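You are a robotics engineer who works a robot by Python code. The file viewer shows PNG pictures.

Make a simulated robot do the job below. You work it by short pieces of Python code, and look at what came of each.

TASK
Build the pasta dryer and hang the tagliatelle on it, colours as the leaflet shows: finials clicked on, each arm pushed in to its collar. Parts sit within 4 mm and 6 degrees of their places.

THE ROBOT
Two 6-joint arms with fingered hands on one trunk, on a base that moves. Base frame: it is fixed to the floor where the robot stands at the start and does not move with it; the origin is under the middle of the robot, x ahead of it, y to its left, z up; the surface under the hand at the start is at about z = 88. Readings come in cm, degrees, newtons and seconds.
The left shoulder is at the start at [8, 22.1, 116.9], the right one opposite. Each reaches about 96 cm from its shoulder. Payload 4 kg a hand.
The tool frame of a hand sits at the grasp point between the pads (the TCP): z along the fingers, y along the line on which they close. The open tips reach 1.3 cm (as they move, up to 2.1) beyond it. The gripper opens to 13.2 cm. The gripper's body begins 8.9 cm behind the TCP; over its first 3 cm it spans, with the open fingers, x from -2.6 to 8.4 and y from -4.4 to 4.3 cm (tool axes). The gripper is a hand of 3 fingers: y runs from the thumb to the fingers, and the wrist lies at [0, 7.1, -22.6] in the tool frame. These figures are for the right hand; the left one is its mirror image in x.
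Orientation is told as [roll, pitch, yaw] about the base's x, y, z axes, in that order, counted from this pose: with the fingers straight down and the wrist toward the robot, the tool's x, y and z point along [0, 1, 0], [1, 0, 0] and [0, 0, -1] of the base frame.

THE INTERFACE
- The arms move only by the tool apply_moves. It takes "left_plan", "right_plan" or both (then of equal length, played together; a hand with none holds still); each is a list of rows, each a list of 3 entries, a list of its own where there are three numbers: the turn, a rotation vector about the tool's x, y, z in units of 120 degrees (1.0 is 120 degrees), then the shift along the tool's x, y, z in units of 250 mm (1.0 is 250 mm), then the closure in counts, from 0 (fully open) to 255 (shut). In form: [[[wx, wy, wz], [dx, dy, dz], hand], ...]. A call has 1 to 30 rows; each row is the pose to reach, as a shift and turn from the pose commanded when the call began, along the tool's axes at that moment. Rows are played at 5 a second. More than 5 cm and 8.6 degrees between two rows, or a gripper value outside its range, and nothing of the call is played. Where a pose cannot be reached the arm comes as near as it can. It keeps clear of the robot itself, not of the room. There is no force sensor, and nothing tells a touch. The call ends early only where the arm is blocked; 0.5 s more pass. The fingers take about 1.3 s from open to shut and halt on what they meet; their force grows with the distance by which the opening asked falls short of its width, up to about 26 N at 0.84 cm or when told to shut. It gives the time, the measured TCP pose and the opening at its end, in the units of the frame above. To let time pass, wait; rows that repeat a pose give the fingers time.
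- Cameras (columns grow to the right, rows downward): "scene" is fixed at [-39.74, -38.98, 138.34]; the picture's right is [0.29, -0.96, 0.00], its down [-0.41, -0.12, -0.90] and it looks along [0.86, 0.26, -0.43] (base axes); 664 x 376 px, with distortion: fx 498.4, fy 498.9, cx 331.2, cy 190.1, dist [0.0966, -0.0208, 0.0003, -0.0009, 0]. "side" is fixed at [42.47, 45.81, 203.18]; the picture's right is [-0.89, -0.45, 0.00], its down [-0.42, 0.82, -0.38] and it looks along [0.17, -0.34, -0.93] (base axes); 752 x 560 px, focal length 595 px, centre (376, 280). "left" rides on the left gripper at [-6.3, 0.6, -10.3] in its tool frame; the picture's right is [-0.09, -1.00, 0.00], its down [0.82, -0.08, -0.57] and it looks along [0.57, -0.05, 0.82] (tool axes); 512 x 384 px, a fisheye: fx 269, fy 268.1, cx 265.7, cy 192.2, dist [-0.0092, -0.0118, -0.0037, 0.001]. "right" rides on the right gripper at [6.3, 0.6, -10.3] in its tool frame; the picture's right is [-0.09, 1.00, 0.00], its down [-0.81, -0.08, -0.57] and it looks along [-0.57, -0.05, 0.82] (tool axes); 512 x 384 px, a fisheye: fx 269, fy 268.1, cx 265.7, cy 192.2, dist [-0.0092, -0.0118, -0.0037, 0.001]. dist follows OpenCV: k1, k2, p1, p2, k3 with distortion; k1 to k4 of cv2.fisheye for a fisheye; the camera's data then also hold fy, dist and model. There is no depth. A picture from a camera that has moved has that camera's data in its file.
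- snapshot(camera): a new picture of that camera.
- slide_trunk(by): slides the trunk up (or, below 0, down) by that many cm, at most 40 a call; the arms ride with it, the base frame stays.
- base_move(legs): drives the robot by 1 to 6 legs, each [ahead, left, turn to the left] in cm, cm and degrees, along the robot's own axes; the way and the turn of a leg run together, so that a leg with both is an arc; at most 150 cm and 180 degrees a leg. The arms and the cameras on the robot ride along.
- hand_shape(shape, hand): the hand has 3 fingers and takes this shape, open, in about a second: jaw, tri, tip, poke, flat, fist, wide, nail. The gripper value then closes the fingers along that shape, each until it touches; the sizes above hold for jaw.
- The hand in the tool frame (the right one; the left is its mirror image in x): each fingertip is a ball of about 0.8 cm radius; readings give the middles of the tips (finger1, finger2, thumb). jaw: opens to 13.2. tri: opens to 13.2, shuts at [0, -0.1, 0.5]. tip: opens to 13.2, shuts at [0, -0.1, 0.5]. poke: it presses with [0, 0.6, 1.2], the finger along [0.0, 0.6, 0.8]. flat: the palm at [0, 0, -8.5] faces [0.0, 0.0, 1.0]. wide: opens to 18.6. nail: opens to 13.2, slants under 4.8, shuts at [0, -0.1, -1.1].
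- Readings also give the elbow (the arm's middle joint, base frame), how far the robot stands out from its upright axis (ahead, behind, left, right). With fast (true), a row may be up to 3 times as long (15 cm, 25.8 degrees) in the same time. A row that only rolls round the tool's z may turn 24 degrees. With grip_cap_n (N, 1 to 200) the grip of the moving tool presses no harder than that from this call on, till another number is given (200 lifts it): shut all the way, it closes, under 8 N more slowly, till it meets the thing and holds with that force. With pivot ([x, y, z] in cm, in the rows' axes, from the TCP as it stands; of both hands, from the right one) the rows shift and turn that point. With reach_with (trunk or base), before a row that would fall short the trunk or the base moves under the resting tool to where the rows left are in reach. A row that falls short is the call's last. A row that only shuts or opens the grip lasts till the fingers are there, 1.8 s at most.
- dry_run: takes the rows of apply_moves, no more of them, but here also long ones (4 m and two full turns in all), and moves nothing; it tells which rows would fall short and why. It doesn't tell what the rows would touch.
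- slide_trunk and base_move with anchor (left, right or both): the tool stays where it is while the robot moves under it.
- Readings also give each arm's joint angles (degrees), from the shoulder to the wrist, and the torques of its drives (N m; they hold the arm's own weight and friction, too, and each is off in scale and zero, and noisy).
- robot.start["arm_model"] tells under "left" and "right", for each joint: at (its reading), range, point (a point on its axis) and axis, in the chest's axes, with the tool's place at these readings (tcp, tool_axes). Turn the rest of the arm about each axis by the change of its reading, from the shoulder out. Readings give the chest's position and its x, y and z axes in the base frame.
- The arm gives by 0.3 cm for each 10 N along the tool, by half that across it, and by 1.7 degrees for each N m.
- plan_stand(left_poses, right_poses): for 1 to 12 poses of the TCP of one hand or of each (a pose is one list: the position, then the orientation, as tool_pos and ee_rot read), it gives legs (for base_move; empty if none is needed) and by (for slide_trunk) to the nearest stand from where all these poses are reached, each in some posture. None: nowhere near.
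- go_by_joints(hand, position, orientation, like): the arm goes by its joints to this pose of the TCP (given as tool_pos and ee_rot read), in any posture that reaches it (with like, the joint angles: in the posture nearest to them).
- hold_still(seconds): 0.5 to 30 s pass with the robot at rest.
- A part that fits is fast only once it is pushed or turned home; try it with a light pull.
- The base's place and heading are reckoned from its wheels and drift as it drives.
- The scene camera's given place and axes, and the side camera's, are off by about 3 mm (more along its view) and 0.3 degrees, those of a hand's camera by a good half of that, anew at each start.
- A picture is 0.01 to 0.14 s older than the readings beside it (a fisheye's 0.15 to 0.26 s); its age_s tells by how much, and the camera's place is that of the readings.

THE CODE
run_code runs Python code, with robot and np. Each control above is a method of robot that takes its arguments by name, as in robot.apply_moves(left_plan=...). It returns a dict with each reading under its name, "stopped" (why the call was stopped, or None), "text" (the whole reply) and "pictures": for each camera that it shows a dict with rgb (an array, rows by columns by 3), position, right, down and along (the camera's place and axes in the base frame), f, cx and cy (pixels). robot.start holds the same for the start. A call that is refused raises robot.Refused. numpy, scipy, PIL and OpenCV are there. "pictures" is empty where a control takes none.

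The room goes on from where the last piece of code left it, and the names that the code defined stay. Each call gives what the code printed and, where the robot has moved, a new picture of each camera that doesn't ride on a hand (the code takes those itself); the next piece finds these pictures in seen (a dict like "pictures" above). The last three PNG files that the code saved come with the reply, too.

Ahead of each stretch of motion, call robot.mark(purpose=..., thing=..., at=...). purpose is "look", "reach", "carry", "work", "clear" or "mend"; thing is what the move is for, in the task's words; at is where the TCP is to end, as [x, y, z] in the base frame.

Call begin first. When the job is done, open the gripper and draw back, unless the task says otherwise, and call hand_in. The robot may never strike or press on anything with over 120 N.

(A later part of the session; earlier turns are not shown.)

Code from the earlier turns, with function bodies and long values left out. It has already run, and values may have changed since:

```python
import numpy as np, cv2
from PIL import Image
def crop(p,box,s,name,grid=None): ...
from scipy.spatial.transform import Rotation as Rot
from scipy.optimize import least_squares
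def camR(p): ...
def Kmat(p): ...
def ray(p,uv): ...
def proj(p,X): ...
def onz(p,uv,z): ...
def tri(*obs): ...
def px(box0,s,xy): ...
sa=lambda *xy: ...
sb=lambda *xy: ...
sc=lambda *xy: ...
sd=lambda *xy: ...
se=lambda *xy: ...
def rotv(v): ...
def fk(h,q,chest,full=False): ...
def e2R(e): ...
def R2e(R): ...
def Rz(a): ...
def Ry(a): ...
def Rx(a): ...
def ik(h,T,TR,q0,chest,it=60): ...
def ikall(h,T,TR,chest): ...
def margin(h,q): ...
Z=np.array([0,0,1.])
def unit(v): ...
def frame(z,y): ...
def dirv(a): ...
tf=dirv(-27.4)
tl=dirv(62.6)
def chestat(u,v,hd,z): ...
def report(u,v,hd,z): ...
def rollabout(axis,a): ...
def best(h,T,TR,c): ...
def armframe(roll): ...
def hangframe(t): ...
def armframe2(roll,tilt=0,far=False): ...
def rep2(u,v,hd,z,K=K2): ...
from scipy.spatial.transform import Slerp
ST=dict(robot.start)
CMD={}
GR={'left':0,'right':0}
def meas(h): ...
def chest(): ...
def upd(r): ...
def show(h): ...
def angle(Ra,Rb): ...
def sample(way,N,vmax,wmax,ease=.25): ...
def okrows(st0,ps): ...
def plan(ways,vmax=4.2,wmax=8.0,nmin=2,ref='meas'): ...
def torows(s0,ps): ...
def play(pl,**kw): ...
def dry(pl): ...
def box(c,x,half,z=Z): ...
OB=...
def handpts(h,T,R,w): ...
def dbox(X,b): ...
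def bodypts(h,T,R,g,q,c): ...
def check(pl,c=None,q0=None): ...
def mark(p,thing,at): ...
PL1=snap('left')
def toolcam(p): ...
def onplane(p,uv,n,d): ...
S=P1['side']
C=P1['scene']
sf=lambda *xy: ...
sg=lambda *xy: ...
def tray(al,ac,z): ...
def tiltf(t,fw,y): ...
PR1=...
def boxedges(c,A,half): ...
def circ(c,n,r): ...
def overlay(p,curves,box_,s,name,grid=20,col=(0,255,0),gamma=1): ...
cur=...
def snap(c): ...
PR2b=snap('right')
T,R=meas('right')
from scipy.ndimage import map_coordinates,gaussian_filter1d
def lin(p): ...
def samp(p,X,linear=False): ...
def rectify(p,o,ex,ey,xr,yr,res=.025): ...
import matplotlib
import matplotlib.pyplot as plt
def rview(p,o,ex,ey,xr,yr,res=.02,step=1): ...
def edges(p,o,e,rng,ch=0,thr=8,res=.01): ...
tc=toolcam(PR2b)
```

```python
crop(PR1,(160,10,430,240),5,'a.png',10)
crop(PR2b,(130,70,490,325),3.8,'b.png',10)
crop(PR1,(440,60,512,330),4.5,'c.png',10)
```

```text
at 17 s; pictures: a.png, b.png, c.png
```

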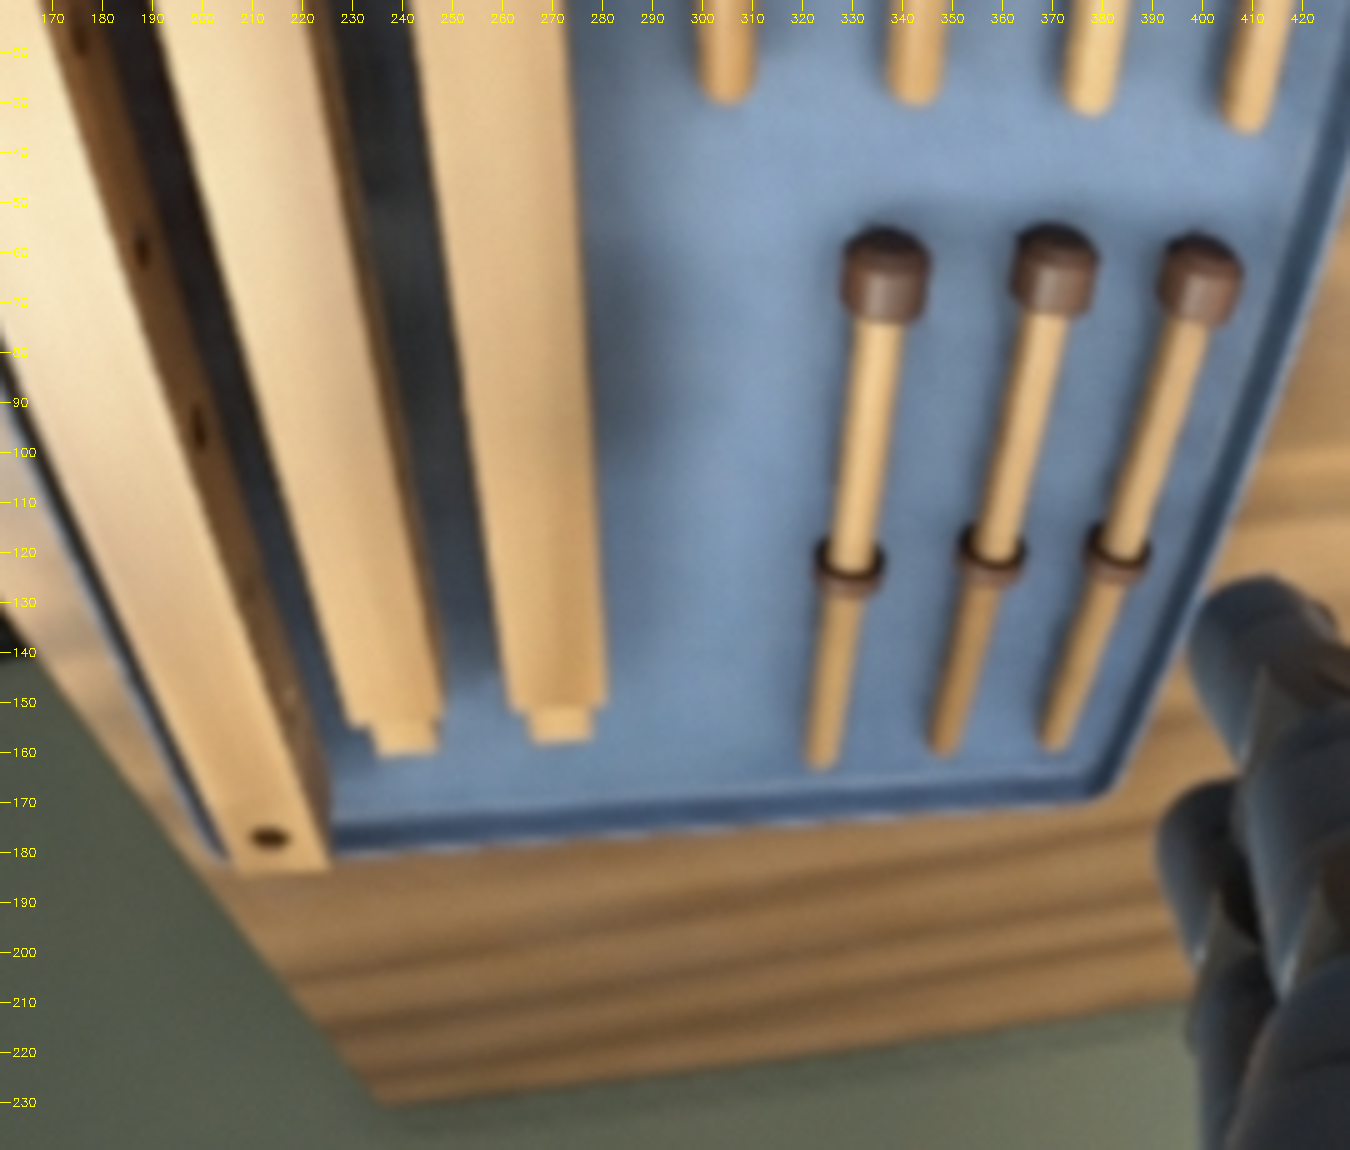

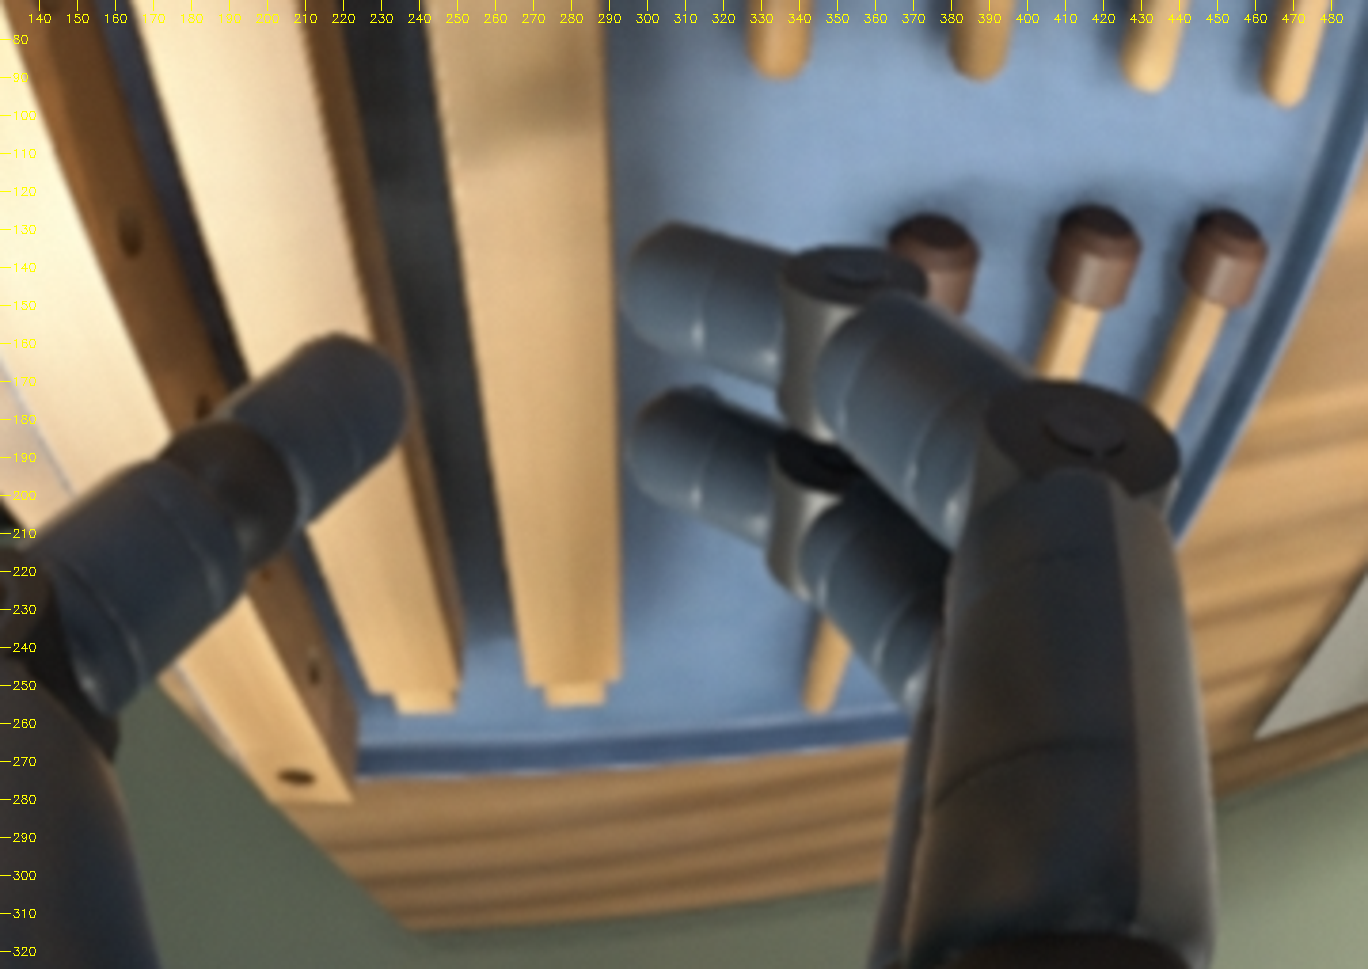

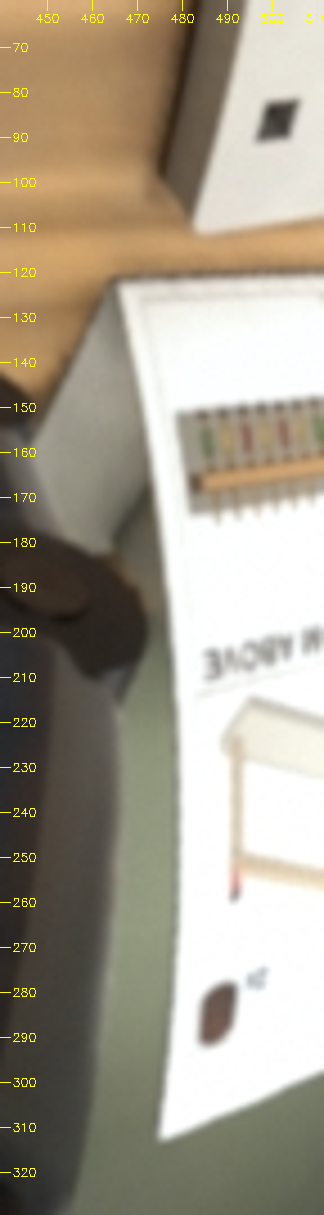

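```python
VW={'S':(S,'side'),'C':(C,'scene'),'R1':(PR1,'right'),'R2':(PR2b,'right')}
OBS={}
def ob(name,view,uv,s=.5): OBS.setdefault(name,{})[view]=(np.array(uv,float),s)
r1=lambda *xy:px((160,10),5,xy);r2=lambda *xy:px((130,70),3.8,xy);r1c=lambda *xy:px((440,60),4.5,xy);sh_=lambda *xy:px((262,40),8,xy);sl=lambda *xy:px((165,40),5,xy)
for k,(a,b) in {'knob1':(sa(659,916),sb(175,416)),'knob2':(sa(720,875),sb(245,453)),'knob3':(sa(779,834),sb(320,491)),'knob4':(sa(839,794),sb(398,529)),
'knob5':(sa(362,586),sb(490,236)),'knob6':(sf(101,735),sb(559,263)),'knob7':(sf(183,675),sb(637,291)),'col1':(sa(533,776),sb(314,339)),'col2':(sa(593,735),sb(384,369)),'col3':(sf(423,941),sb(457,402)),'col4':(sf(503,889),sb(534,436)),
'col5':(sa(248,457),sb(596,174)),'col6':(sa(307,420),sb(665,198)),'col7':(sa(365,380),sb(744,223)),
'h1':(sf(992,843),sb(724,629)),'h2':(sf(262,111),sb(1193,245)),'sockL':(sc(206,907),sg(303,131)),'sockR':(sc(848,187),sg(1157,319)),'fin1':(se(1067,717),sd(430,567)),
'b1':(sf(997,905),sb(657,637)),'b2':(sf(1060,862),sb(733,672)),'b3':(sf(199,98),sb(1178,220)),'leafTR':(sl(955,47),sh_(1352,180)),'leafTL':(sl(42,688),sh_(287,41)),'leafBL':(sl(452,1260),sh_(38,850)),'leafBR':(sl(1197,672),sh_(1050,1138)),'leaffin':(sl(952,187),sh_(1236,312))}.items():
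    ob(k,'S',a,.4);ob(k,'C',b,.4)
for k,uv in dict(knob5=r1(1200,279),knob6=r1(1055,271),knob7=r1(885,276),col5=r1(1119,552),col6=r1(992,556),col7=r1(849,566),h2=r1(269,838),b3=r1(331,870),p1f=r1(559,708),p2f=r1(396,723),t1=r1(562,742),t2=r1(407,754),tabBR=r1(380,1105),sh4=r1(142,251),sh5=r1(199,430),sockR=r1c(277,121),leafTR=r1c(159,1141),leafBR=r1c(118,282),leaffin=r1c(218,1014)).items(): ob(k,'R1',uv,.6)
for k,uv in dict(knob5=r2(1224,259),knob6=r2(1094,258),h2=r2(295,777),b3=r2(353,802),p1f=r2(575,682),p2f=r2(415,691),t1=r2(576,705),t2=r2(426,712),tabBR=r2(409,931),sh4=r2(130,235)).items(): ob(k,'R2',uv,.6)
ob('sh4','S',sf(566,508));ob('sh5','S',sf(474,412));ob('tabBR','S',(452,11),.8);ob('tabBR','C',(617,189),.8)
CORR={g:np.zeros(6) for g in('side','scene','left','right')};VC={};PT={}
def applyc(p,c):
    q=dict(p);M=camR(p);q['position']=p['position']+M.T@c[3:];M=rotv(np.radians(c[:3]))@M
    q['right'],q['down'],q['along']=M;return q
def cal(p,g=None):
    g=g or p['cam'];return applyc(p,CORR[g])
TIPOBS=[]   # (cam, tool point, uv, sigma)
NOM={'right':toolcam(PR1),'left':dict(toolcam(PL1))}
NOM['right']['position']=np.array([6.29,.54,-10.27]);NOM['left']['position']=np.array([-6.29,.54,-10.27])
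def ba(verbose=True,extra=None):
    names=[k for k in OBS if len(OBS[k])>1];hv=[v for v in VW if VW[v][1] in GR];G=list(CORR)
    X0=[PT[k] if k in PT else tri(*[(VW[v][0],o[0]) for v,o in OBS[k].items()])[0] for k in names]
    x0=np.r_[np.concatenate([CORR[g] for g in G]),np.concatenate([VC.get(v,np.zeros(6)) for v in hv]),np.ravel(X0)]
    byv={v:[i for i,k in enumerate(names) if v in OBS[k]] for v in VW}
    def un(x): return dict(zip(G,x[:24].reshape(4,6))),dict(zip(hv,x[24:24+6*len(hv)].reshape(-1,6))),x[24+6*len(hv):].reshape(-1,3)
    def res(x,pr=False):
        cg,cv,X=un(x);out=[]
        for v,(p,g) in VW.items():
            if not byv[v]: continue
            q=applyc(p,cg[g]+cv.get(v,0));uv=np.array([OBS[names[i]][v][0] for i in byv[v]]);s=np.array([OBS[names[i]][v][1] for i in byv[v]])
            e=proj(q,X[byv[v]])-uv;out.append((e/s[:,None]).ravel())
            if pr: print(v,'rms',np.sqrt((e**2).mean()).round(2),[(names[i],e[j].round(1).tolist()) for j,i in enumerate(byv[v]) if np.abs(e[j]).max()>2*s[j]])
        for g in G: out.append(cg[g]/([.25]*3+[.25,.25,.5] if g in('side','scene') else [.17]*3+[.15]*3))
        for v in hv: out.append(cv[v]/([.08]*3+[.04]*3))
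        for g,t,uv,s in TIPOBS: out.append((proj(applyc(NOM[g],cg[g]),t)-uv)/s)
        if extra: out.append(np.array(extra(dict(zip(names,X)))))
        return np.concatenate(out)
    r=least_squares(res,x0,loss='soft_l1',f_scale=2,x_scale='jac');cg,cv,X=un(r.x);CORR.update(cg);VC.update(cv);PT.update(zip(names,X))
    if verbose:
        res(r.x,True)
        for g in G: print(g,CORR[g])
        for v in hv: print(v,VC[v])
def extra0(X):
    e=[(X[k][2]-X['knob1'][2])/.03 for k in X if k.startswith('knob')]+[(X[k][2]-X['col1'][2])/.03 for k in X if k.startswith('col')]
    return e+[(X['h1'][2]-X['h2'][2])/.02,(X['sockL'][2]-X['sockR'][2])/.02,(X['p1f'][2]-X['p2f'][2])/.02,(X['b3'][2]-X['h2'][2])/.03]
ba(extra=extra0)
for k,X in PT.items(): print('%8s'%k,X,round(X@tf,2),round(X@tl,2))
print(np.linalg.norm(PT['h1']-PT['h2']),np.linalg.norm(PT['sockL']-PT['sockR']))
```

```text
S rms 0.25 []
C rms 0.24 []
R1 rms 0.15 []
R2 rms 0.12 []
side [ 0.09  0.07  0.16 -0.05  0.04  0.11]
scene [-0.   -0.1  -0.27 -0.05 -0.02 -0.22]
left [0. 0. 0. 0. 0. 0.]
right [-0.05 -0.02  0.04 -0.03  0.01 -0.07]
R1 [-0.06 -0.01 -0.    0.   -0.03 -0.  ]
R2 [ 0.05  0.01  0.01 -0.    0.03 -0.  ]
   knob1 [ 37.27 -21.04  89.1 ] 42.77 -1.53
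   knob2 [ 35.63 -24.06  89.1 ] 42.7 -4.97
   knob3 [ 34.05 -27.1   89.09] 42.7 -8.39
   knob4 [ 32.45 -30.12  89.1 ] 42.67 -11.81
   knob5 [ 55.01 -30.35  89.09] 62.81 -1.63
   knob6 [ 53.43 -33.36  89.1 ] 62.79 -5.03
   knob7 [ 51.95 -36.64  89.1 ] 62.99 -8.62
    col1 [ 44.55 -24.88  89.08] 51.01 -1.59
    col2 [ 43.   -27.92  89.08] 51.03 -5.0
    col3 [ 41.41 -30.91  89.08] 50.99 -8.39
    col4 [ 39.86 -33.9   89.08] 50.99 -11.75
    col5 [ 62.37 -34.15  89.08] 71.09 -1.62
    col6 [ 60.82 -37.22  89.09] 71.13 -5.06
    col7 [ 59.34 -40.52  89.09] 71.33 -8.67
      h1 [ 26.97 -40.91  91.22] 42.77 -23.91
      h2 [ 58.01 -57.18  91.22] 77.82 -24.07
   sockL [69.53 18.18 90.24] 53.37 48.14
   sockR [ 62.31 -16.17  90.24] 62.76 14.32
    fin1 [62.1  39.99 89.42] 36.73 64.08
      b1 [ 26.1  -38.97  91.11] 41.11 -22.59
      b2 [ 24.87 -41.25  91.23] 41.06 -25.18
      b3 [ 60.18 -56.82  91.22] 79.58 -22.75
  leafTR [ 84.12 -26.5  114.44] 86.87 15.18
  leafTL [ 98.83  12.96 114.51] 81.78 56.98
  leafBL [84.78 18.26 88.33] 66.86 55.23
  leafBR [ 69.96 -21.21  88.33] 71.87 13.36
 leaffin [ 82.79 -23.5  110.59] 84.31 17.24
     p1f [ 58.84 -48.4   90.32] 74.51 -15.9
     p2f [ 56.97 -52.1   90.32] 74.55 -20.04
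      t1 [ 60.38 -49.24  90.02] 76.27 -15.93
      t2 [ 58.47 -52.88  90.01] 76.25 -20.04
   tabBR [ 80.66 -70.9   87.92] 104.24 -25.82
     sh4 [ 43.28 -48.06  89.58] 60.54 -22.75
     sh5 [ 47.28 -50.09  89.74] 65.03 -22.71
35.05045968895551 35.097322840466894
at 17 s; pictures: none, as the robot has not moved
```

```python
LOG=[]
def wait(s=.5): upd(robot.hold_still(seconds=s))
def grip(h,g,rows=1,**kw):
    r=upd(robot.apply_moves(**{h+'_plan':[[[0,0,0],[0,0,0],int(g)]]*rows},**kw));GR[h]=int(g);print(h,'w',ST[h+'_width'],ST[h+'_fingertips'],meas(h)[0]);return r
def direct(h,pts,ref='meas',**kw):
    s0=meas(h) if ref=='meas' else CMD[h]
    ps=[(s0[0],s0[1],GR[h])]
    for x in pts:
        x=tuple(x)+(None,)*(3-len(x));ps.append((np.array(x[0],float),ps[-1][1] if x[1] is None else x[1],ps[-1][2] if x[2] is None else x[2]))
    return play({h:ps},**kw)
pf1=dirv(-27.75);pl1=dirv(62.25);Rp=tiltf(12,pf1,pl1)
mark('reach','first post',tray(61.8,-14.97,90))
direct('right',[(tray(61.2,-15.6,94),Rp,190),(tray(61.6,-15.5,92.6),),(tray(61.8,-15.45,91.6),),(tray(61.8,-15.45,91.2),)])
show('right');p=snap('right');p['cam']='right';PR3=p
cur=boxedges(tray(61.85,-15.87,89.25),np.c_[pf1,pl1,Z],(12.65,1.1,1.1))+boxedges(tray(61.85,-19.95,89.25),np.c_[pf1,pl1,Z],(12.65,1.1,1.1))
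T,R=meas('right')
overlay(cal(p),cur+[circ(T+R@t,T+R@t-p['position'],.8) for t in p['tips']],(100,60,440,340),3.5,'b.png')
print([( round((T+R@t)@tl,2),round((T+R@t)[2],2)) for t in p['tips']])
```

```text
right N 4 at [ 47.81 -42.34  91.27] err [ 0.05 -0.18  0.07] ang [ 0.13 -0.18 -0.25] w 3.34 t 17.9
right t 17.9 pos [47.81, -42.34, 91.27] rot [-12.1, -0.2, 62.0] w 3.34 q [17.1, 4.2, 0.0, 101.5, -41.9, -99.6, -84.2] 
   tips [[1.26, 2.41, 0.48], [-1.16, 2.44, 0.51], [0.04, -2.65, 0.42]] tq [-0.44, 10.36, -0.51, 5.57, -0.59, 0.15, -0.03]
[(np.float64(-13.16), np.float64(90.54)), (np.float64(-13.16), np.float64(91.02)), (np.float64(-18.24), np.float64(90.84))]
at 18 s; pictures: scene, side, b.png
```

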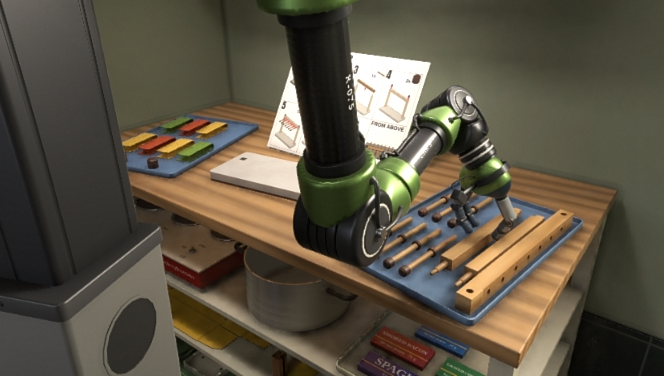

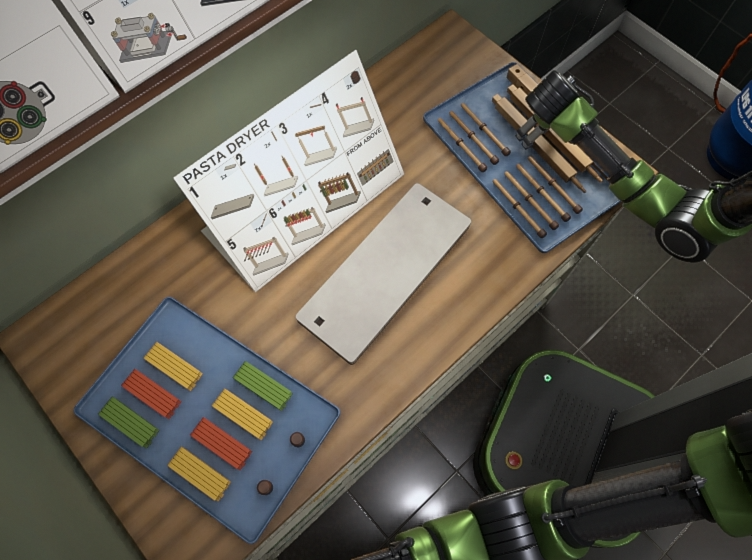

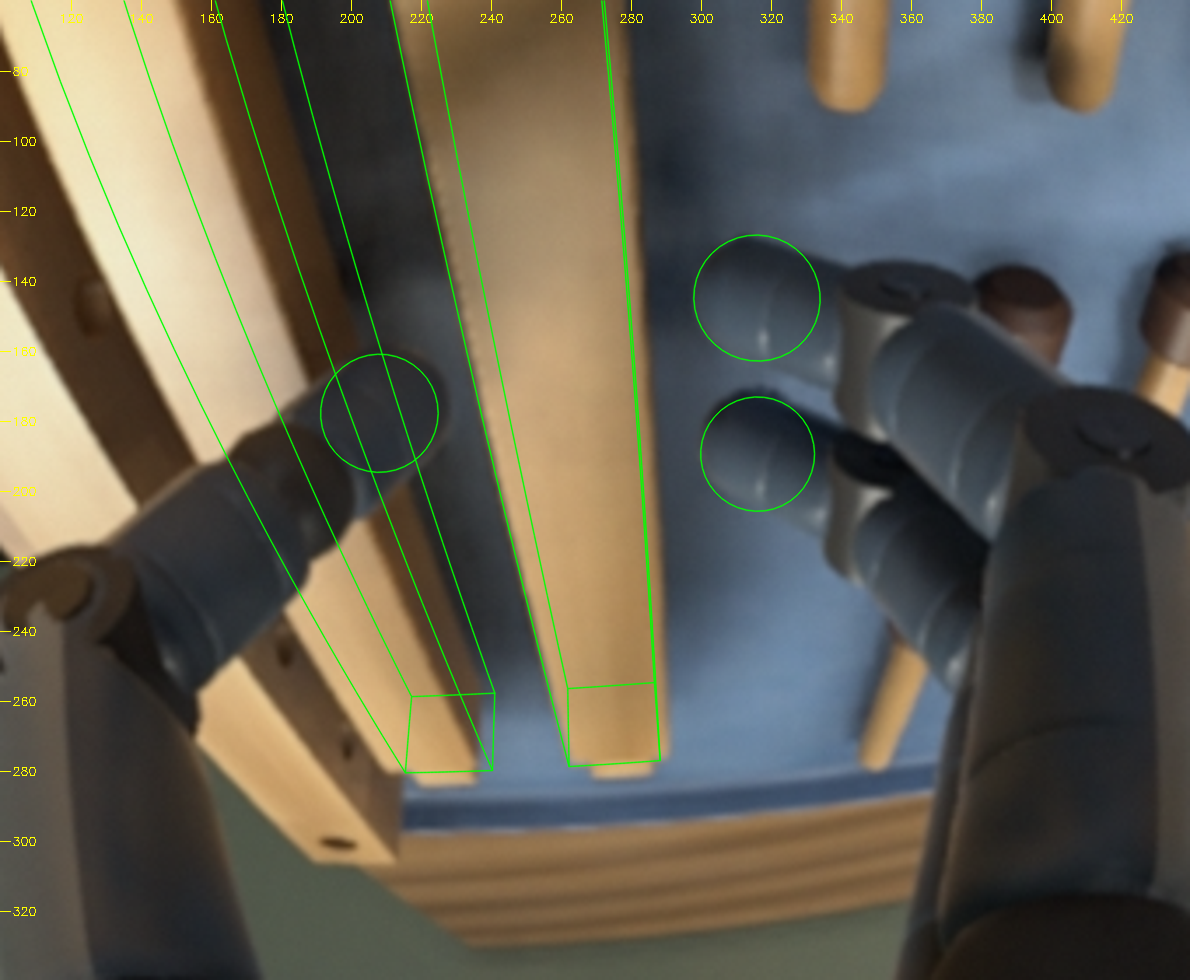

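```python
for nm,p in(('1',cal(PR1,'right')),('2',cal(PR2b,'right')),('3',cal(PR3))):
    for al in(56,58.5,68,72): print(nm,al,edges(p,tray(al,0,90.35),tl,(-23.5,-13.5),thr=14))
print(toolcam(PR3)['position'])
Image.fromarray(np.hstack([rview(cal(p,'right'),tray(0,0,90.35),tl,tf,(-27,-7),(54,80),.03) for p in(PR2b,PR3)])).save('a.png')
```

```text
1 56 [(-22.99, -54), (-22.64, -20), (-22.05, -15), (-21.16, 77), (-18.77, -53), (-18.39, -18), (-17.07, 73), (-14.67, -54)]
1 58.5 [(-22.98, -49), (-22.07, -14), (-21.16, 74), (-18.77, -48), (-18.39, -20), (-17.1, 72), (-14.69, -38)]
1 68 [(-23.05, -39), (-21.22, 55), (-18.83, -33), (-17.17, 54), (-14.74, -28)]
1 72 [(-23.02, -37), (-21.25, 48), (-18.84, -27), (-17.18, 47), (-14.71, -27)]
2 56 [(-23.06, -62), (-22.49, -22), (-21.05, 101), (-18.72, -59), (-18.16, -27), (-17.0, 81), (-14.61, -52)]
2 58.5 [(-23.08, -56), (-21.07, 99), (-18.73, -67), (-18.18, -24), (-17.02, 83), (-14.64, -34)]
2 68 [(-21.13, 69), (-18.76, -39), (-18.24, -24), (-17.08, 64), (-14.67, -39)]
2 72 [(-23.13, -41), (-21.14, 55), (-18.78, -35), (-17.09, 47), (-14.71, -31)]
3 56 [(-23.15, -73), (-22.28, -15), (-21.57, 102), (-19.25, -61), (-18.35, -20), (-16.92, 111), (-14.57, -36)]
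3 58.5 [(-23.16, -73), (-21.58, 97), (-19.28, -60), (-18.36, -19), (-16.92, 52), (-14.55, -55)]
3 68 [(-21.59, 61), (-19.23, -39), (-18.37, -17), (-16.98, 68), (-14.6, -43)]
3 72 [(-23.19, -40), (-21.62, 42), (-19.25, -33), (-16.99, 36), (-14.65, -25)]
[  6.34   0.69 -10.11]
at 18 s; pictures: a.png
```

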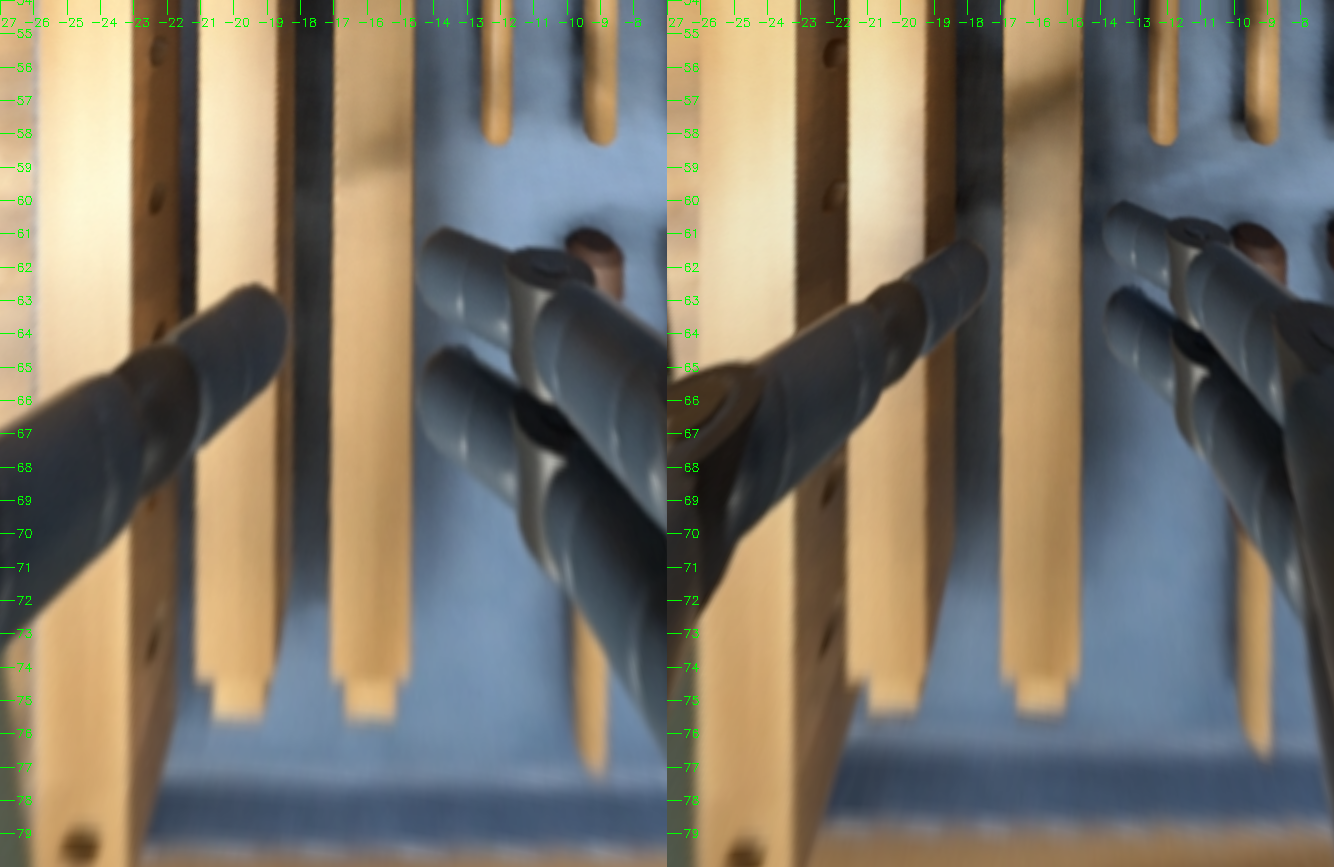

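```python
direct('right',[(tray(61.8,-15.2,90.95),Rp),(tray(61.8,-14.8,90.85),),(tray(61.8,-14.4,90.75),),(tray(61.8,-14.5,90.35),),(tray(61.8,-14.55,90.05),)])
p=snap('right');p['cam']='right';T,R=meas('right')
print([( round(float((T+R@t)@tl),2),round(float((T+R@t)[2]),2)) for t in p['tips']])
for al in(56,58.5,68,72): print(al,edges(cal(p),tray(al,0,90.35),tl,(-23.5,-12.5),thr=14))
crop(p,(100,60,440,340),3.5,'b.png',20)
```

```text
right N 5 at [ 48.15 -41.32  90.06] err [-0.02  0.04  0.01] ang [ 0.13 -0.18  0.35] w 3.4 t 19.2
[(-12.11, 89.33), (-12.09, 89.81), (-17.17, 89.63)]
56 [(-23.45, -25), (-21.87, 102), (-19.49, -58), (-16.05, 91), (-13.62, -62)]
58.5 [(-23.45, -32), (-21.88, 95), (-19.55, -65), (-13.77, -50)]
68 [(-21.9, 60), (-19.51, -38), (-16.58, 63), (-14.16, -43)]
72 [(-23.44, -22), (-21.94, 48), (-19.49, -31), (-16.76, 40), (-14.35, -27)]
at 19 s; pictures: scene, side, b.png
```

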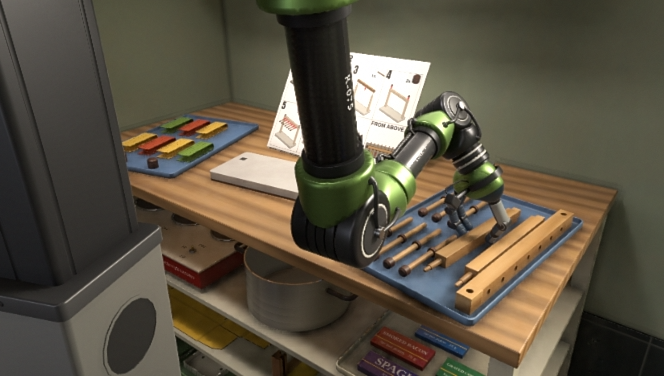

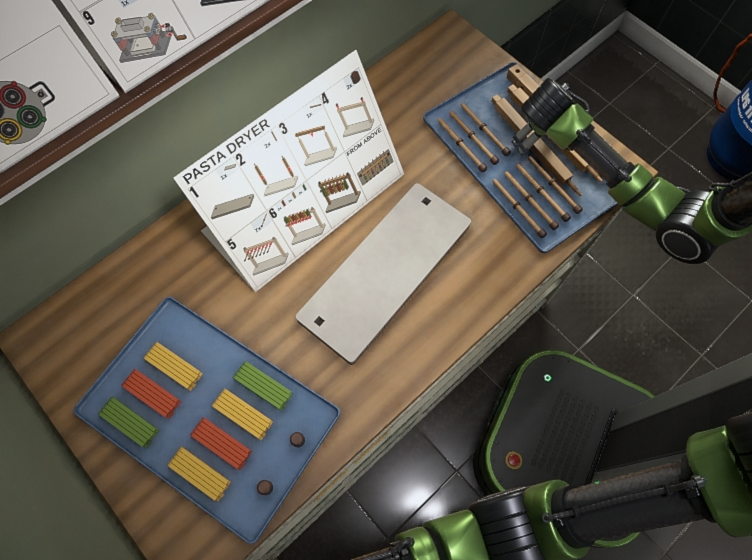

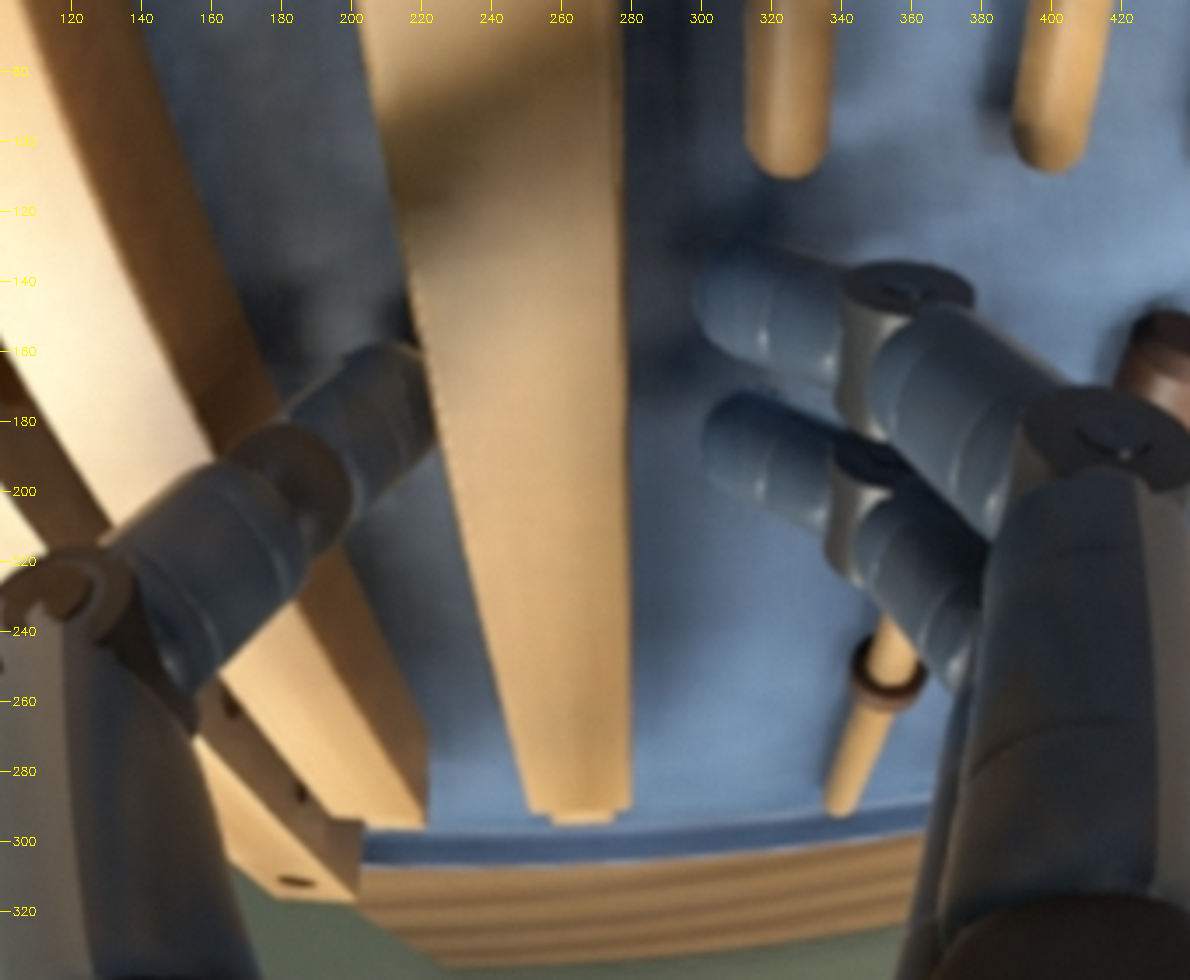

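```python
direct('right',[(tray(61.8,-14.8,90.05),Rp,205),(tray(61.8,-15.0,90.05),Rp,235),(tray(61.8,-15.0,90.05),Rp,255),(tray(61.8,-15.0,90.05),Rp,255),(tray(61.8,-15.0,90.05),Rp,255)])
show('right')
p=snap('right');p['cam']='right';T,R=meas('right');PG1=p
print([( round(float((T+R@t)@tl),2),round(float((T+R@t)[2]),2)) for t in p['tips']],toolcam(p)['position'])
for al in(56,58.5,68,72): print(al,edges(cal(p),tray(al,0,90.35),tl,(-23.5,-12.5),thr=14))
crop(p,(100,60,440,340),3.5,'b.png',20)
```

```text
right N 5 at [ 47.91 -41.67  90.05] err [-0.05  0.09  0.  ] ang [-0.08  0.27 -0.25] w 2.61 t 20.6
right t 20.6 pos [47.91, -41.67, 90.05] rot [-11.8, 0.2, 62.0] w 2.61 q [16.1, 4.1, 0.0, 99.6, -42.1, -99.0, -82.4] 
   tips [[1.13, 1.81, 0.32], [-1.11, 1.76, 0.4], [-0.08, -1.68, 0.19]] tq [-0.5, 10.11, -0.55, 5.03, -0.53, -0.26, -0.2]
[(-13.13, 89.5), (-13.2, 89.88), (-16.63, 89.89)] [  6.21   0.53 -10.24]
56 [(-22.56, -16), (-22.01, 104), (-19.61, -56), (-16.04, 104), (-13.57, -48), (-12.55, 15)]
58.5 [(-22.01, 98), (-19.66, -68), (-16.05, 15), (-13.69, -62)]
68 [(-22.07, 57), (-19.63, -37), (-16.56, 62), (-14.08, -45)]
72 [(-22.08, 53), (-19.62, -36), (-16.71, 38), (-14.27, -27)]
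at 21 s; pictures: scene, side, b.png
```

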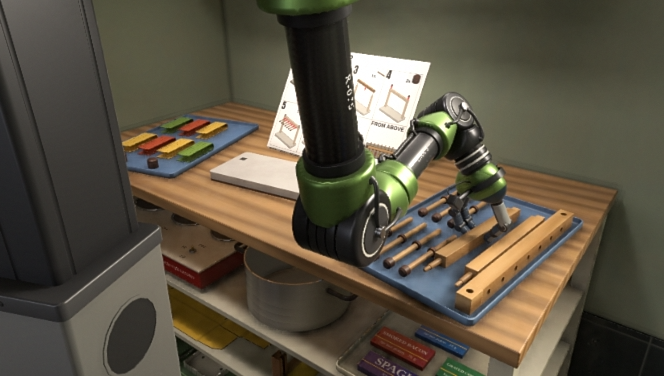

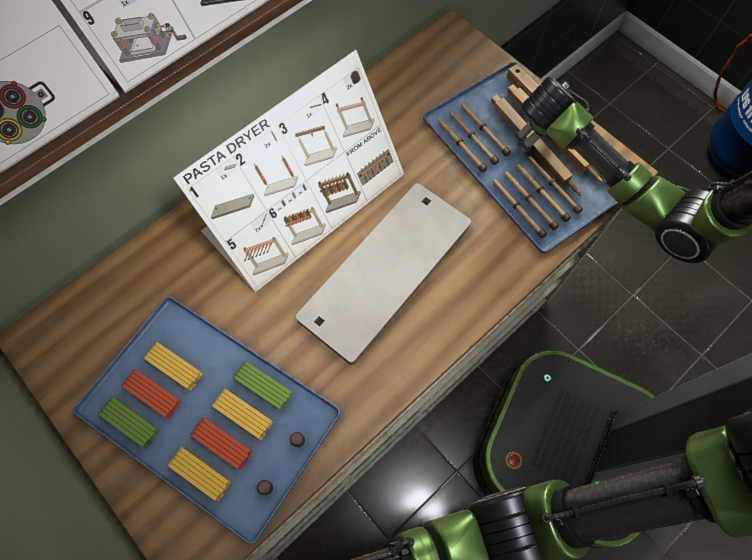

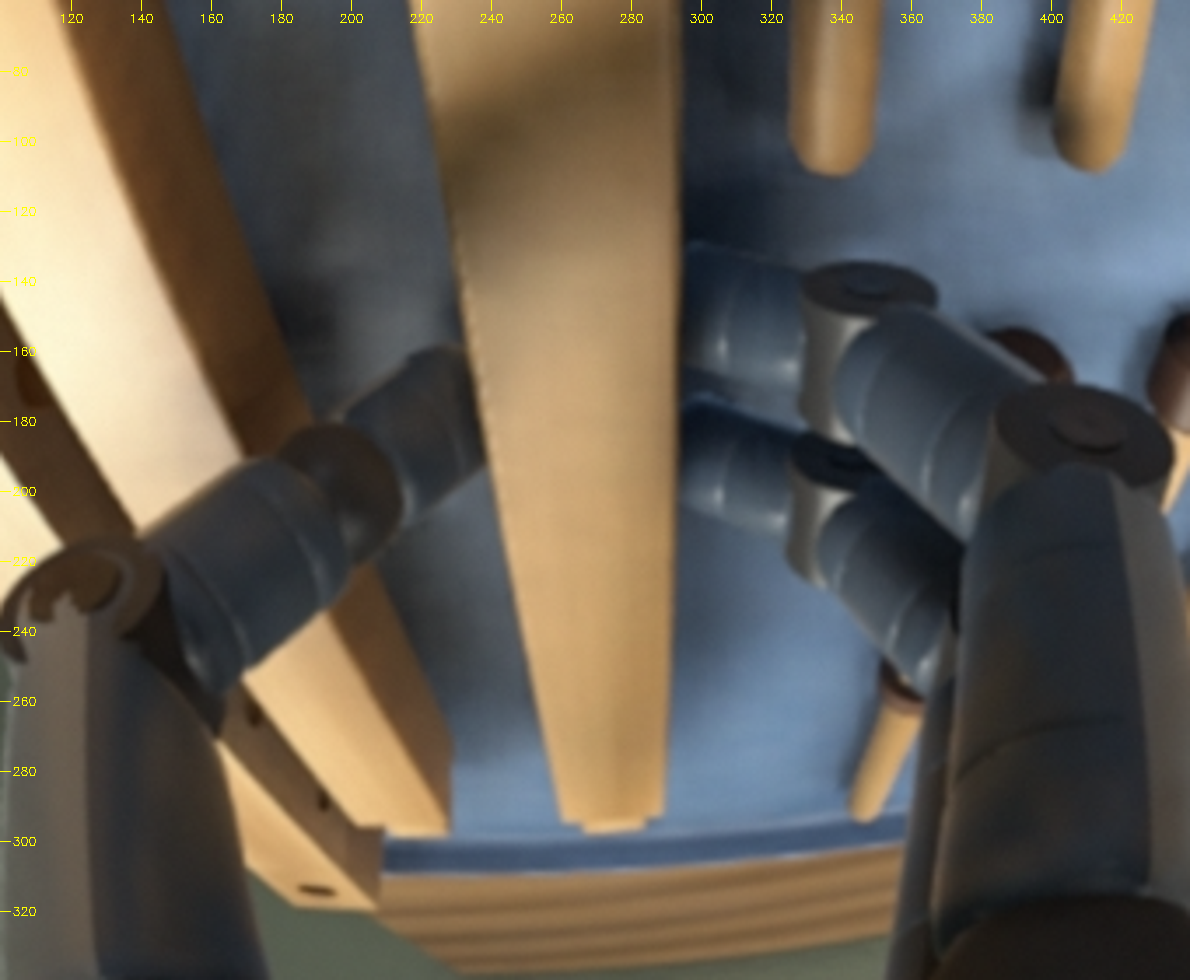

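```python
def Hm(T,R): M=np.eye(4);M[:3,:3]=R;M[:3,3]=T;return M
def TR_(M): return M[:3,3].copy(),M[:3,:3].copy()
inv=np.linalg.inv
# dryer frame from the adjusted sockets
Lf=unit((PT['sockL']-PT['sockR'])*[1,1,0]);F=np.cross(Lf,Z);O=(PT['sockL']+PT['sockR'])/2;DA=np.c_[F,Lf,Z];print(O,np.degrees(np.arctan2(F[1],F[0])))
OB['board']=box(O-3.1*F-1.1*Z,F,(7.5,20.2,1.1))
OB['trayparts']=box(tray(60,-13,89.5),tf,(21,14.5,1.7))
# post frame: origin at tenon shoulder, z toward the pin, x,y = F,Lf when installed
d=dirv(-29.85);Rpost=np.c_[-Z,-np.cross(Z,d),-d];print(np.linalg.det(Rpost))
Ppost=Hm(tray(61.8,-15.06,89.25)+12.7*d,Rpost)
HOLD={'right':None,'left':None};HP={}
HOLD['right']=inv(Hm(*meas('right')))@Ppost;print(HOLD['right'])
HP['right']=(np.array([[0,0,z] for z in np.linspace(-1,29,11)]),1.3)
_bp=bodypts
def bodypts(h,T,R,g,q,c):
    X,r=_bp(h,T,R,g,q,c)
    if HOLD[h] is not None:
        M=Hm(T,R)@HOLD[h];Y=HP[h][0]@M[:3,:3].T+M[:3,3];X=np.r_[X,Y];r=np.r_[r,[HP[h][1]]*len(Y)]
    return X,r
def toolfor(h,P_,R_): return TR_(Hm(P_,R_)@inv(HOLD[h]))
def jway(h,A,B,qa,qb,n=6,c=None,lift=0):
    c=c or chest();out=[]
    ea=A[0]-fk(h,qa,c)[0];eb=B[0]-fk(h,qb,c)[0]
    for t in np.arange(1,n)/n:
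        T,R=fk(h,np.array(qa)*(1-t)+np.array(qb)*t,c);out.append((T+ea*(1-t)+eb*t+Z*lift*np.sin(np.pi*t),R))
    return out+[B]
T,R=meas('right');A=(T+Z*9+1.0*tl,R);qa=ik('right',*A,ST['right_joint angles'],chest())[0]
for s in(1,-1):
  for dz in(1.6+4,0):
    B=toolfor('right',O+s*17.53*Lf+dz*Z,DA);print(s,B[0],[q.round(0) for q in ikall('right',*B,chest())])
print(qa)
```

```text
[65.92  1.   90.24] -11.874320359183915
1.0
[[  0.2    0.03   0.98 -12.35]
 [  0.    -1.     0.03  -0.52]
 [  0.98  -0.    -0.2    3.4 ]
 [  0.     0.     0.     1.  ]]
1 [ 68.72  18.22 108.63] [array([-45.,  25.,   0.,  73., 138.,  25., -41.]), array([-45.,  25.,   0.,  73., -42., -25., 139.])]
1 [ 68.72  18.22 103.03] [array([-45.,  25.,   0.,  63., 118.,  19., -20.]), array([-45.,  25.,   0.,  63., -62., -19., 160.])]
-1 [ 61.51 -16.09 108.63] [array([  -7.,  -11.,    0.,  117., -140.,   34., -123.]), array([ -7., -11.,   0., 117.,  40., -34.,  57.])]
-1 [ 61.51 -16.09 103.03] [array([  -7.,  -11.,    0.,  109., -128.,   28., -136.]), array([ -7., -11.,   0., 109.,  52., -28.,  44.])]
[  14.54    7.99    0.    110.11  -45.19 -110.52  -91.74]
at 21 s; pictures: none, as the robot has not moved
```

```python
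SL=O+17.53*Lf;SR=O-17.53*Lf
B=toolfor('right',SL+(1.7+3.5)*Z-0*F,DA);qb=ikall('right',*B,chest())[1]
way=[(T+Z*4+.5*tl,R),A]+jway('right',A,B,qa,qb,8,lift=2)
pl=plan({'right':way});check(pl)
for i,(T_,R_,g) in enumerate(pl['right']):
    if i%3==0:
        M=Hm(T_,R_)@HOLD['right'];print(i,T_,'tenon',M[:3,3]-1.7*M[:3,2],'pin',M[:3,3]+30*M[:3,2])
dry(pl)
```

```text
right N 37 margin 5 maxdq 8 min|q6| 24 qend [-45.  25.   0.  73. -43. -24. 140.] {'table': (-0.1, 0, 47), 'board': (2.9, 37, 47), 'leaflet': (4.7, 15, 53), 'trayparts': (-2.7, 0, 47)}
 arm-arm 17.2 37
0 [ 47.91 -41.67  90.05] tenon [ 60.43 -48.98  89.25] pin [ 32.93 -33.2   89.25]
3 [ 48.23 -41.03  96.71] tenon [ 60.75 -48.34  95.91] pin [ 33.25 -32.56  95.91]
6 [ 54.1  -39.5  100.73] tenon [ 65.78 -47.65 103.54] pin [ 40.54 -30.15  95.69]
9 [ 62.79 -36.53 103.29] tenon [ 72.01 -45.53 109.96] pin [ 52.69 -26.23  93.87]
12 [ 68.93 -31.84 107.05] tenon [ 74.73 -41.86 115.8 ] pin [ 63.32 -20.34  95.52]
15 [ 73.08 -26.19 110.85] tenon [ 75.42 -37.61 119.49] pin [ 71.89 -12.97  99.87]
18 [ 75.36 -20.23 114.01] tenon [ 75.31 -33.38 120.15] pin [ 77.14  -4.88 106.4 ]
21 [ 75.82 -14.32 115.85] tenon [ 74.76 -28.64 117.99] pin [ 78.84   2.45 113.33]
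24 [ 75.78  -8.44 116.27] tenon [ 74.97 -22.71 113.69] pin [ 78.46   8.24 119.6 ]
27 [ 74.83  -2.47 115.51] tenon [ 75.15 -15.03 108.24] pin [ 76.15  12.16 124.51]
30 [ 73.46   3.99 113.55] tenon [ 74.76  -5.18 102.38] pin [ 73.64  14.58 127.14]
33 [ 71.41  11.1  110.97] tenon [72.89  6.47 97.29] pin [ 71.38  16.35 127.38]
36 [ 68.99  17.55 108.5 ] tenon [69.88 17.07 94.01] pin [ 69.7   17.98 125.7 ]
every row is in reach
right fingertips at the last pose, as now bent (base frame): [[69.0, 16.3, 109.4], [68.5, 16.4, 107.1], [69.2, 19.8, 108.2]]
at 21 s; pictures: scene, side
```

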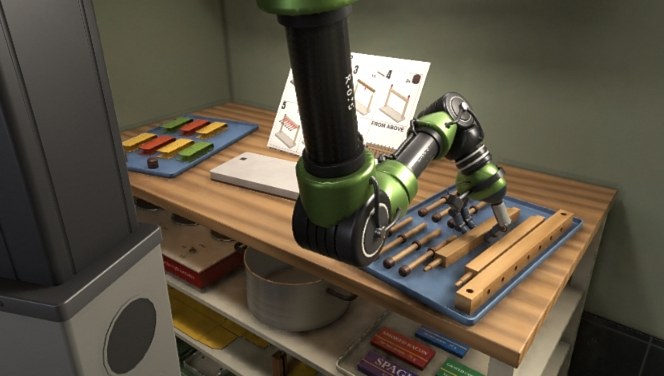

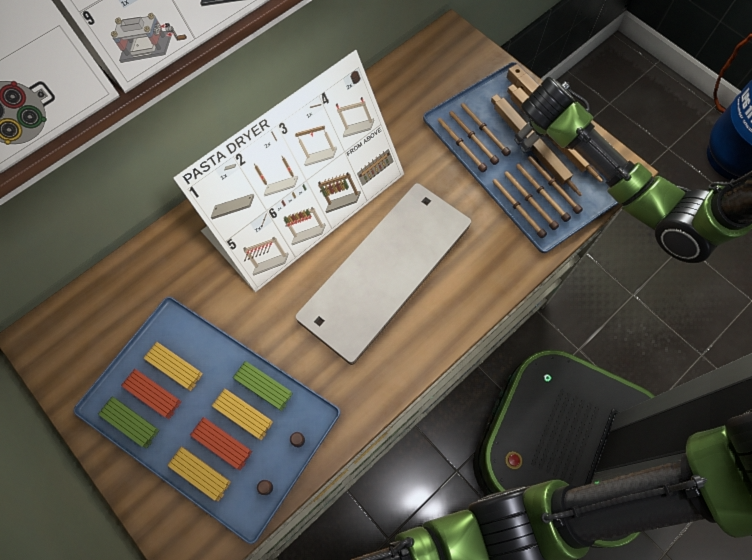

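```python
jw=jway('right',A,B,qa,qb,8)
way=[(T+Z*4+.5*tl,R),A]
for i,(T_,R_) in enumerate(jw):
    t=(i+1)/8;way.append((T_+np.sin(np.pi*t)*(-7*F+3*Z)+(2.5*Z if i<2 else 0),R_))
RL=frame(-Z,dirv(-163));TLp=np.array([63.5,38,104.])
pl=plan({'right':way,'left':[(np.array([56,55,105.]),Slerp([0,1],Rot.from_matrix([meas('left')[1],RL]))(.5).as_matrix()),(TLp,RL,150)]});check(pl)
for i,(T_,R_,g) in enumerate(pl['right']):
    if i%3==0:
        M=Hm(T_,R_)@HOLD['right'];print(i,T_,'tenon',M[:3,3]-1.7*M[:3,2],'pin',M[:3,3]+30*M[:3,2])
dry(pl)
```

```text
right N 37 margin 5 maxdq 9 min|q6| 24 qend [-45.  25.   0.  73. -43. -24. 140.] {'table': (-0.1, 0, 47), 'board': (2.9, 37, 47), 'trayparts': (-2.7, 0, 47)}
 IK fail left 34 0.3 [  18.   24.    0.   97.   -4.  -80. -172.]
 IK fail left 35 1.6 [  17.   24.    0.   96.   -2.  -80. -172.]
 IK fail left 36 2.3 [  16.   25.    0.   96.   -1.  -80. -172.]
 IK fail left 37 2.7 [  16.   25.    0.   95.   -1.  -80. -172.]
left N 37 margin 0 maxdq 4 min|q6| 80 qend [  16.   25.    0.   95.   -1.  -80. -172.] {}
 arm-arm 5.8 37
0 [ 47.91 -41.67  90.05] tenon [ 60.43 -48.98  89.25] pin [ 32.93 -33.2   89.25]
3 [ 48.23 -41.03  96.56] tenon [ 60.75 -48.34  95.76] pin [ 33.25 -32.56  95.76]
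6 [ 52.69 -39.21 102.72] tenon [ 64.37 -47.36 105.53] pin [ 39.13 -29.85  97.67]
9 [ 59.15 -35.75 106.69] tenon [ 68.37 -44.76 113.36] pin [ 49.05 -25.46  97.26]
12 [ 63.68 -30.73 109.83] tenon [ 69.49 -40.76 118.58] pin [ 58.07 -19.24  98.3 ]
15 [ 66.75 -24.85 111.76] tenon [ 69.08 -36.28 120.41] pin [ 65.56 -11.63 100.78]
18 [ 68.46 -18.8  114.96] tenon [ 68.41 -31.95 121.1 ] pin [ 70.24  -3.44 107.36]
21 [ 69.26 -12.92 116.8 ] tenon [ 68.2  -27.23 118.94] pin [ 72.28   3.86 114.28]
24 [ 69.7   -7.18 117.17] tenon [ 68.9  -21.44 114.59] pin [ 72.38   9.51 120.5 ]
27 [ 69.97  -1.44 116.22] tenon [ 70.29 -14.01 108.95] pin [ 71.29  13.18 125.22]
30 [ 70.04   4.7  114.04] tenon [ 71.33  -4.47 102.87] pin [ 70.21  15.28 127.63]
33 [ 69.8   11.45 111.21] tenon [71.28  6.82 97.54] pin [ 69.77  16.7  127.62]
36 [ 68.84  17.58 108.52] tenon [69.72 17.11 94.04] pin [ 69.55  18.01 125.72]
left hand would fall short: row 18, 19, 20 (row 18: joint 6 at its end (1 is at the shoulder); short by 0.5 cm and 4.0 degrees; no clear posture reaches the last pose from here; it does with the base 0.0 cm ahead and 10.0 to the left; it does with the tool turned by [14.0, 4.0, 0.0] degrees about the base axes; with reach_with the robot looks for a place from which the rows are in reach)
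left fingertips at the last pose, as now bent (base frame): [[59.6, 38.0, 103.3], [60.3, 35.7, 103.3], [67.3, 39.1, 103.6]]
right fingertips at the last pose, as now bent (base frame): [[69.0, 16.3, 109.4], [68.5, 16.4, 107.1], [69.2, 19.8, 108.2]]
at 21 s; pictures: scene, side
```

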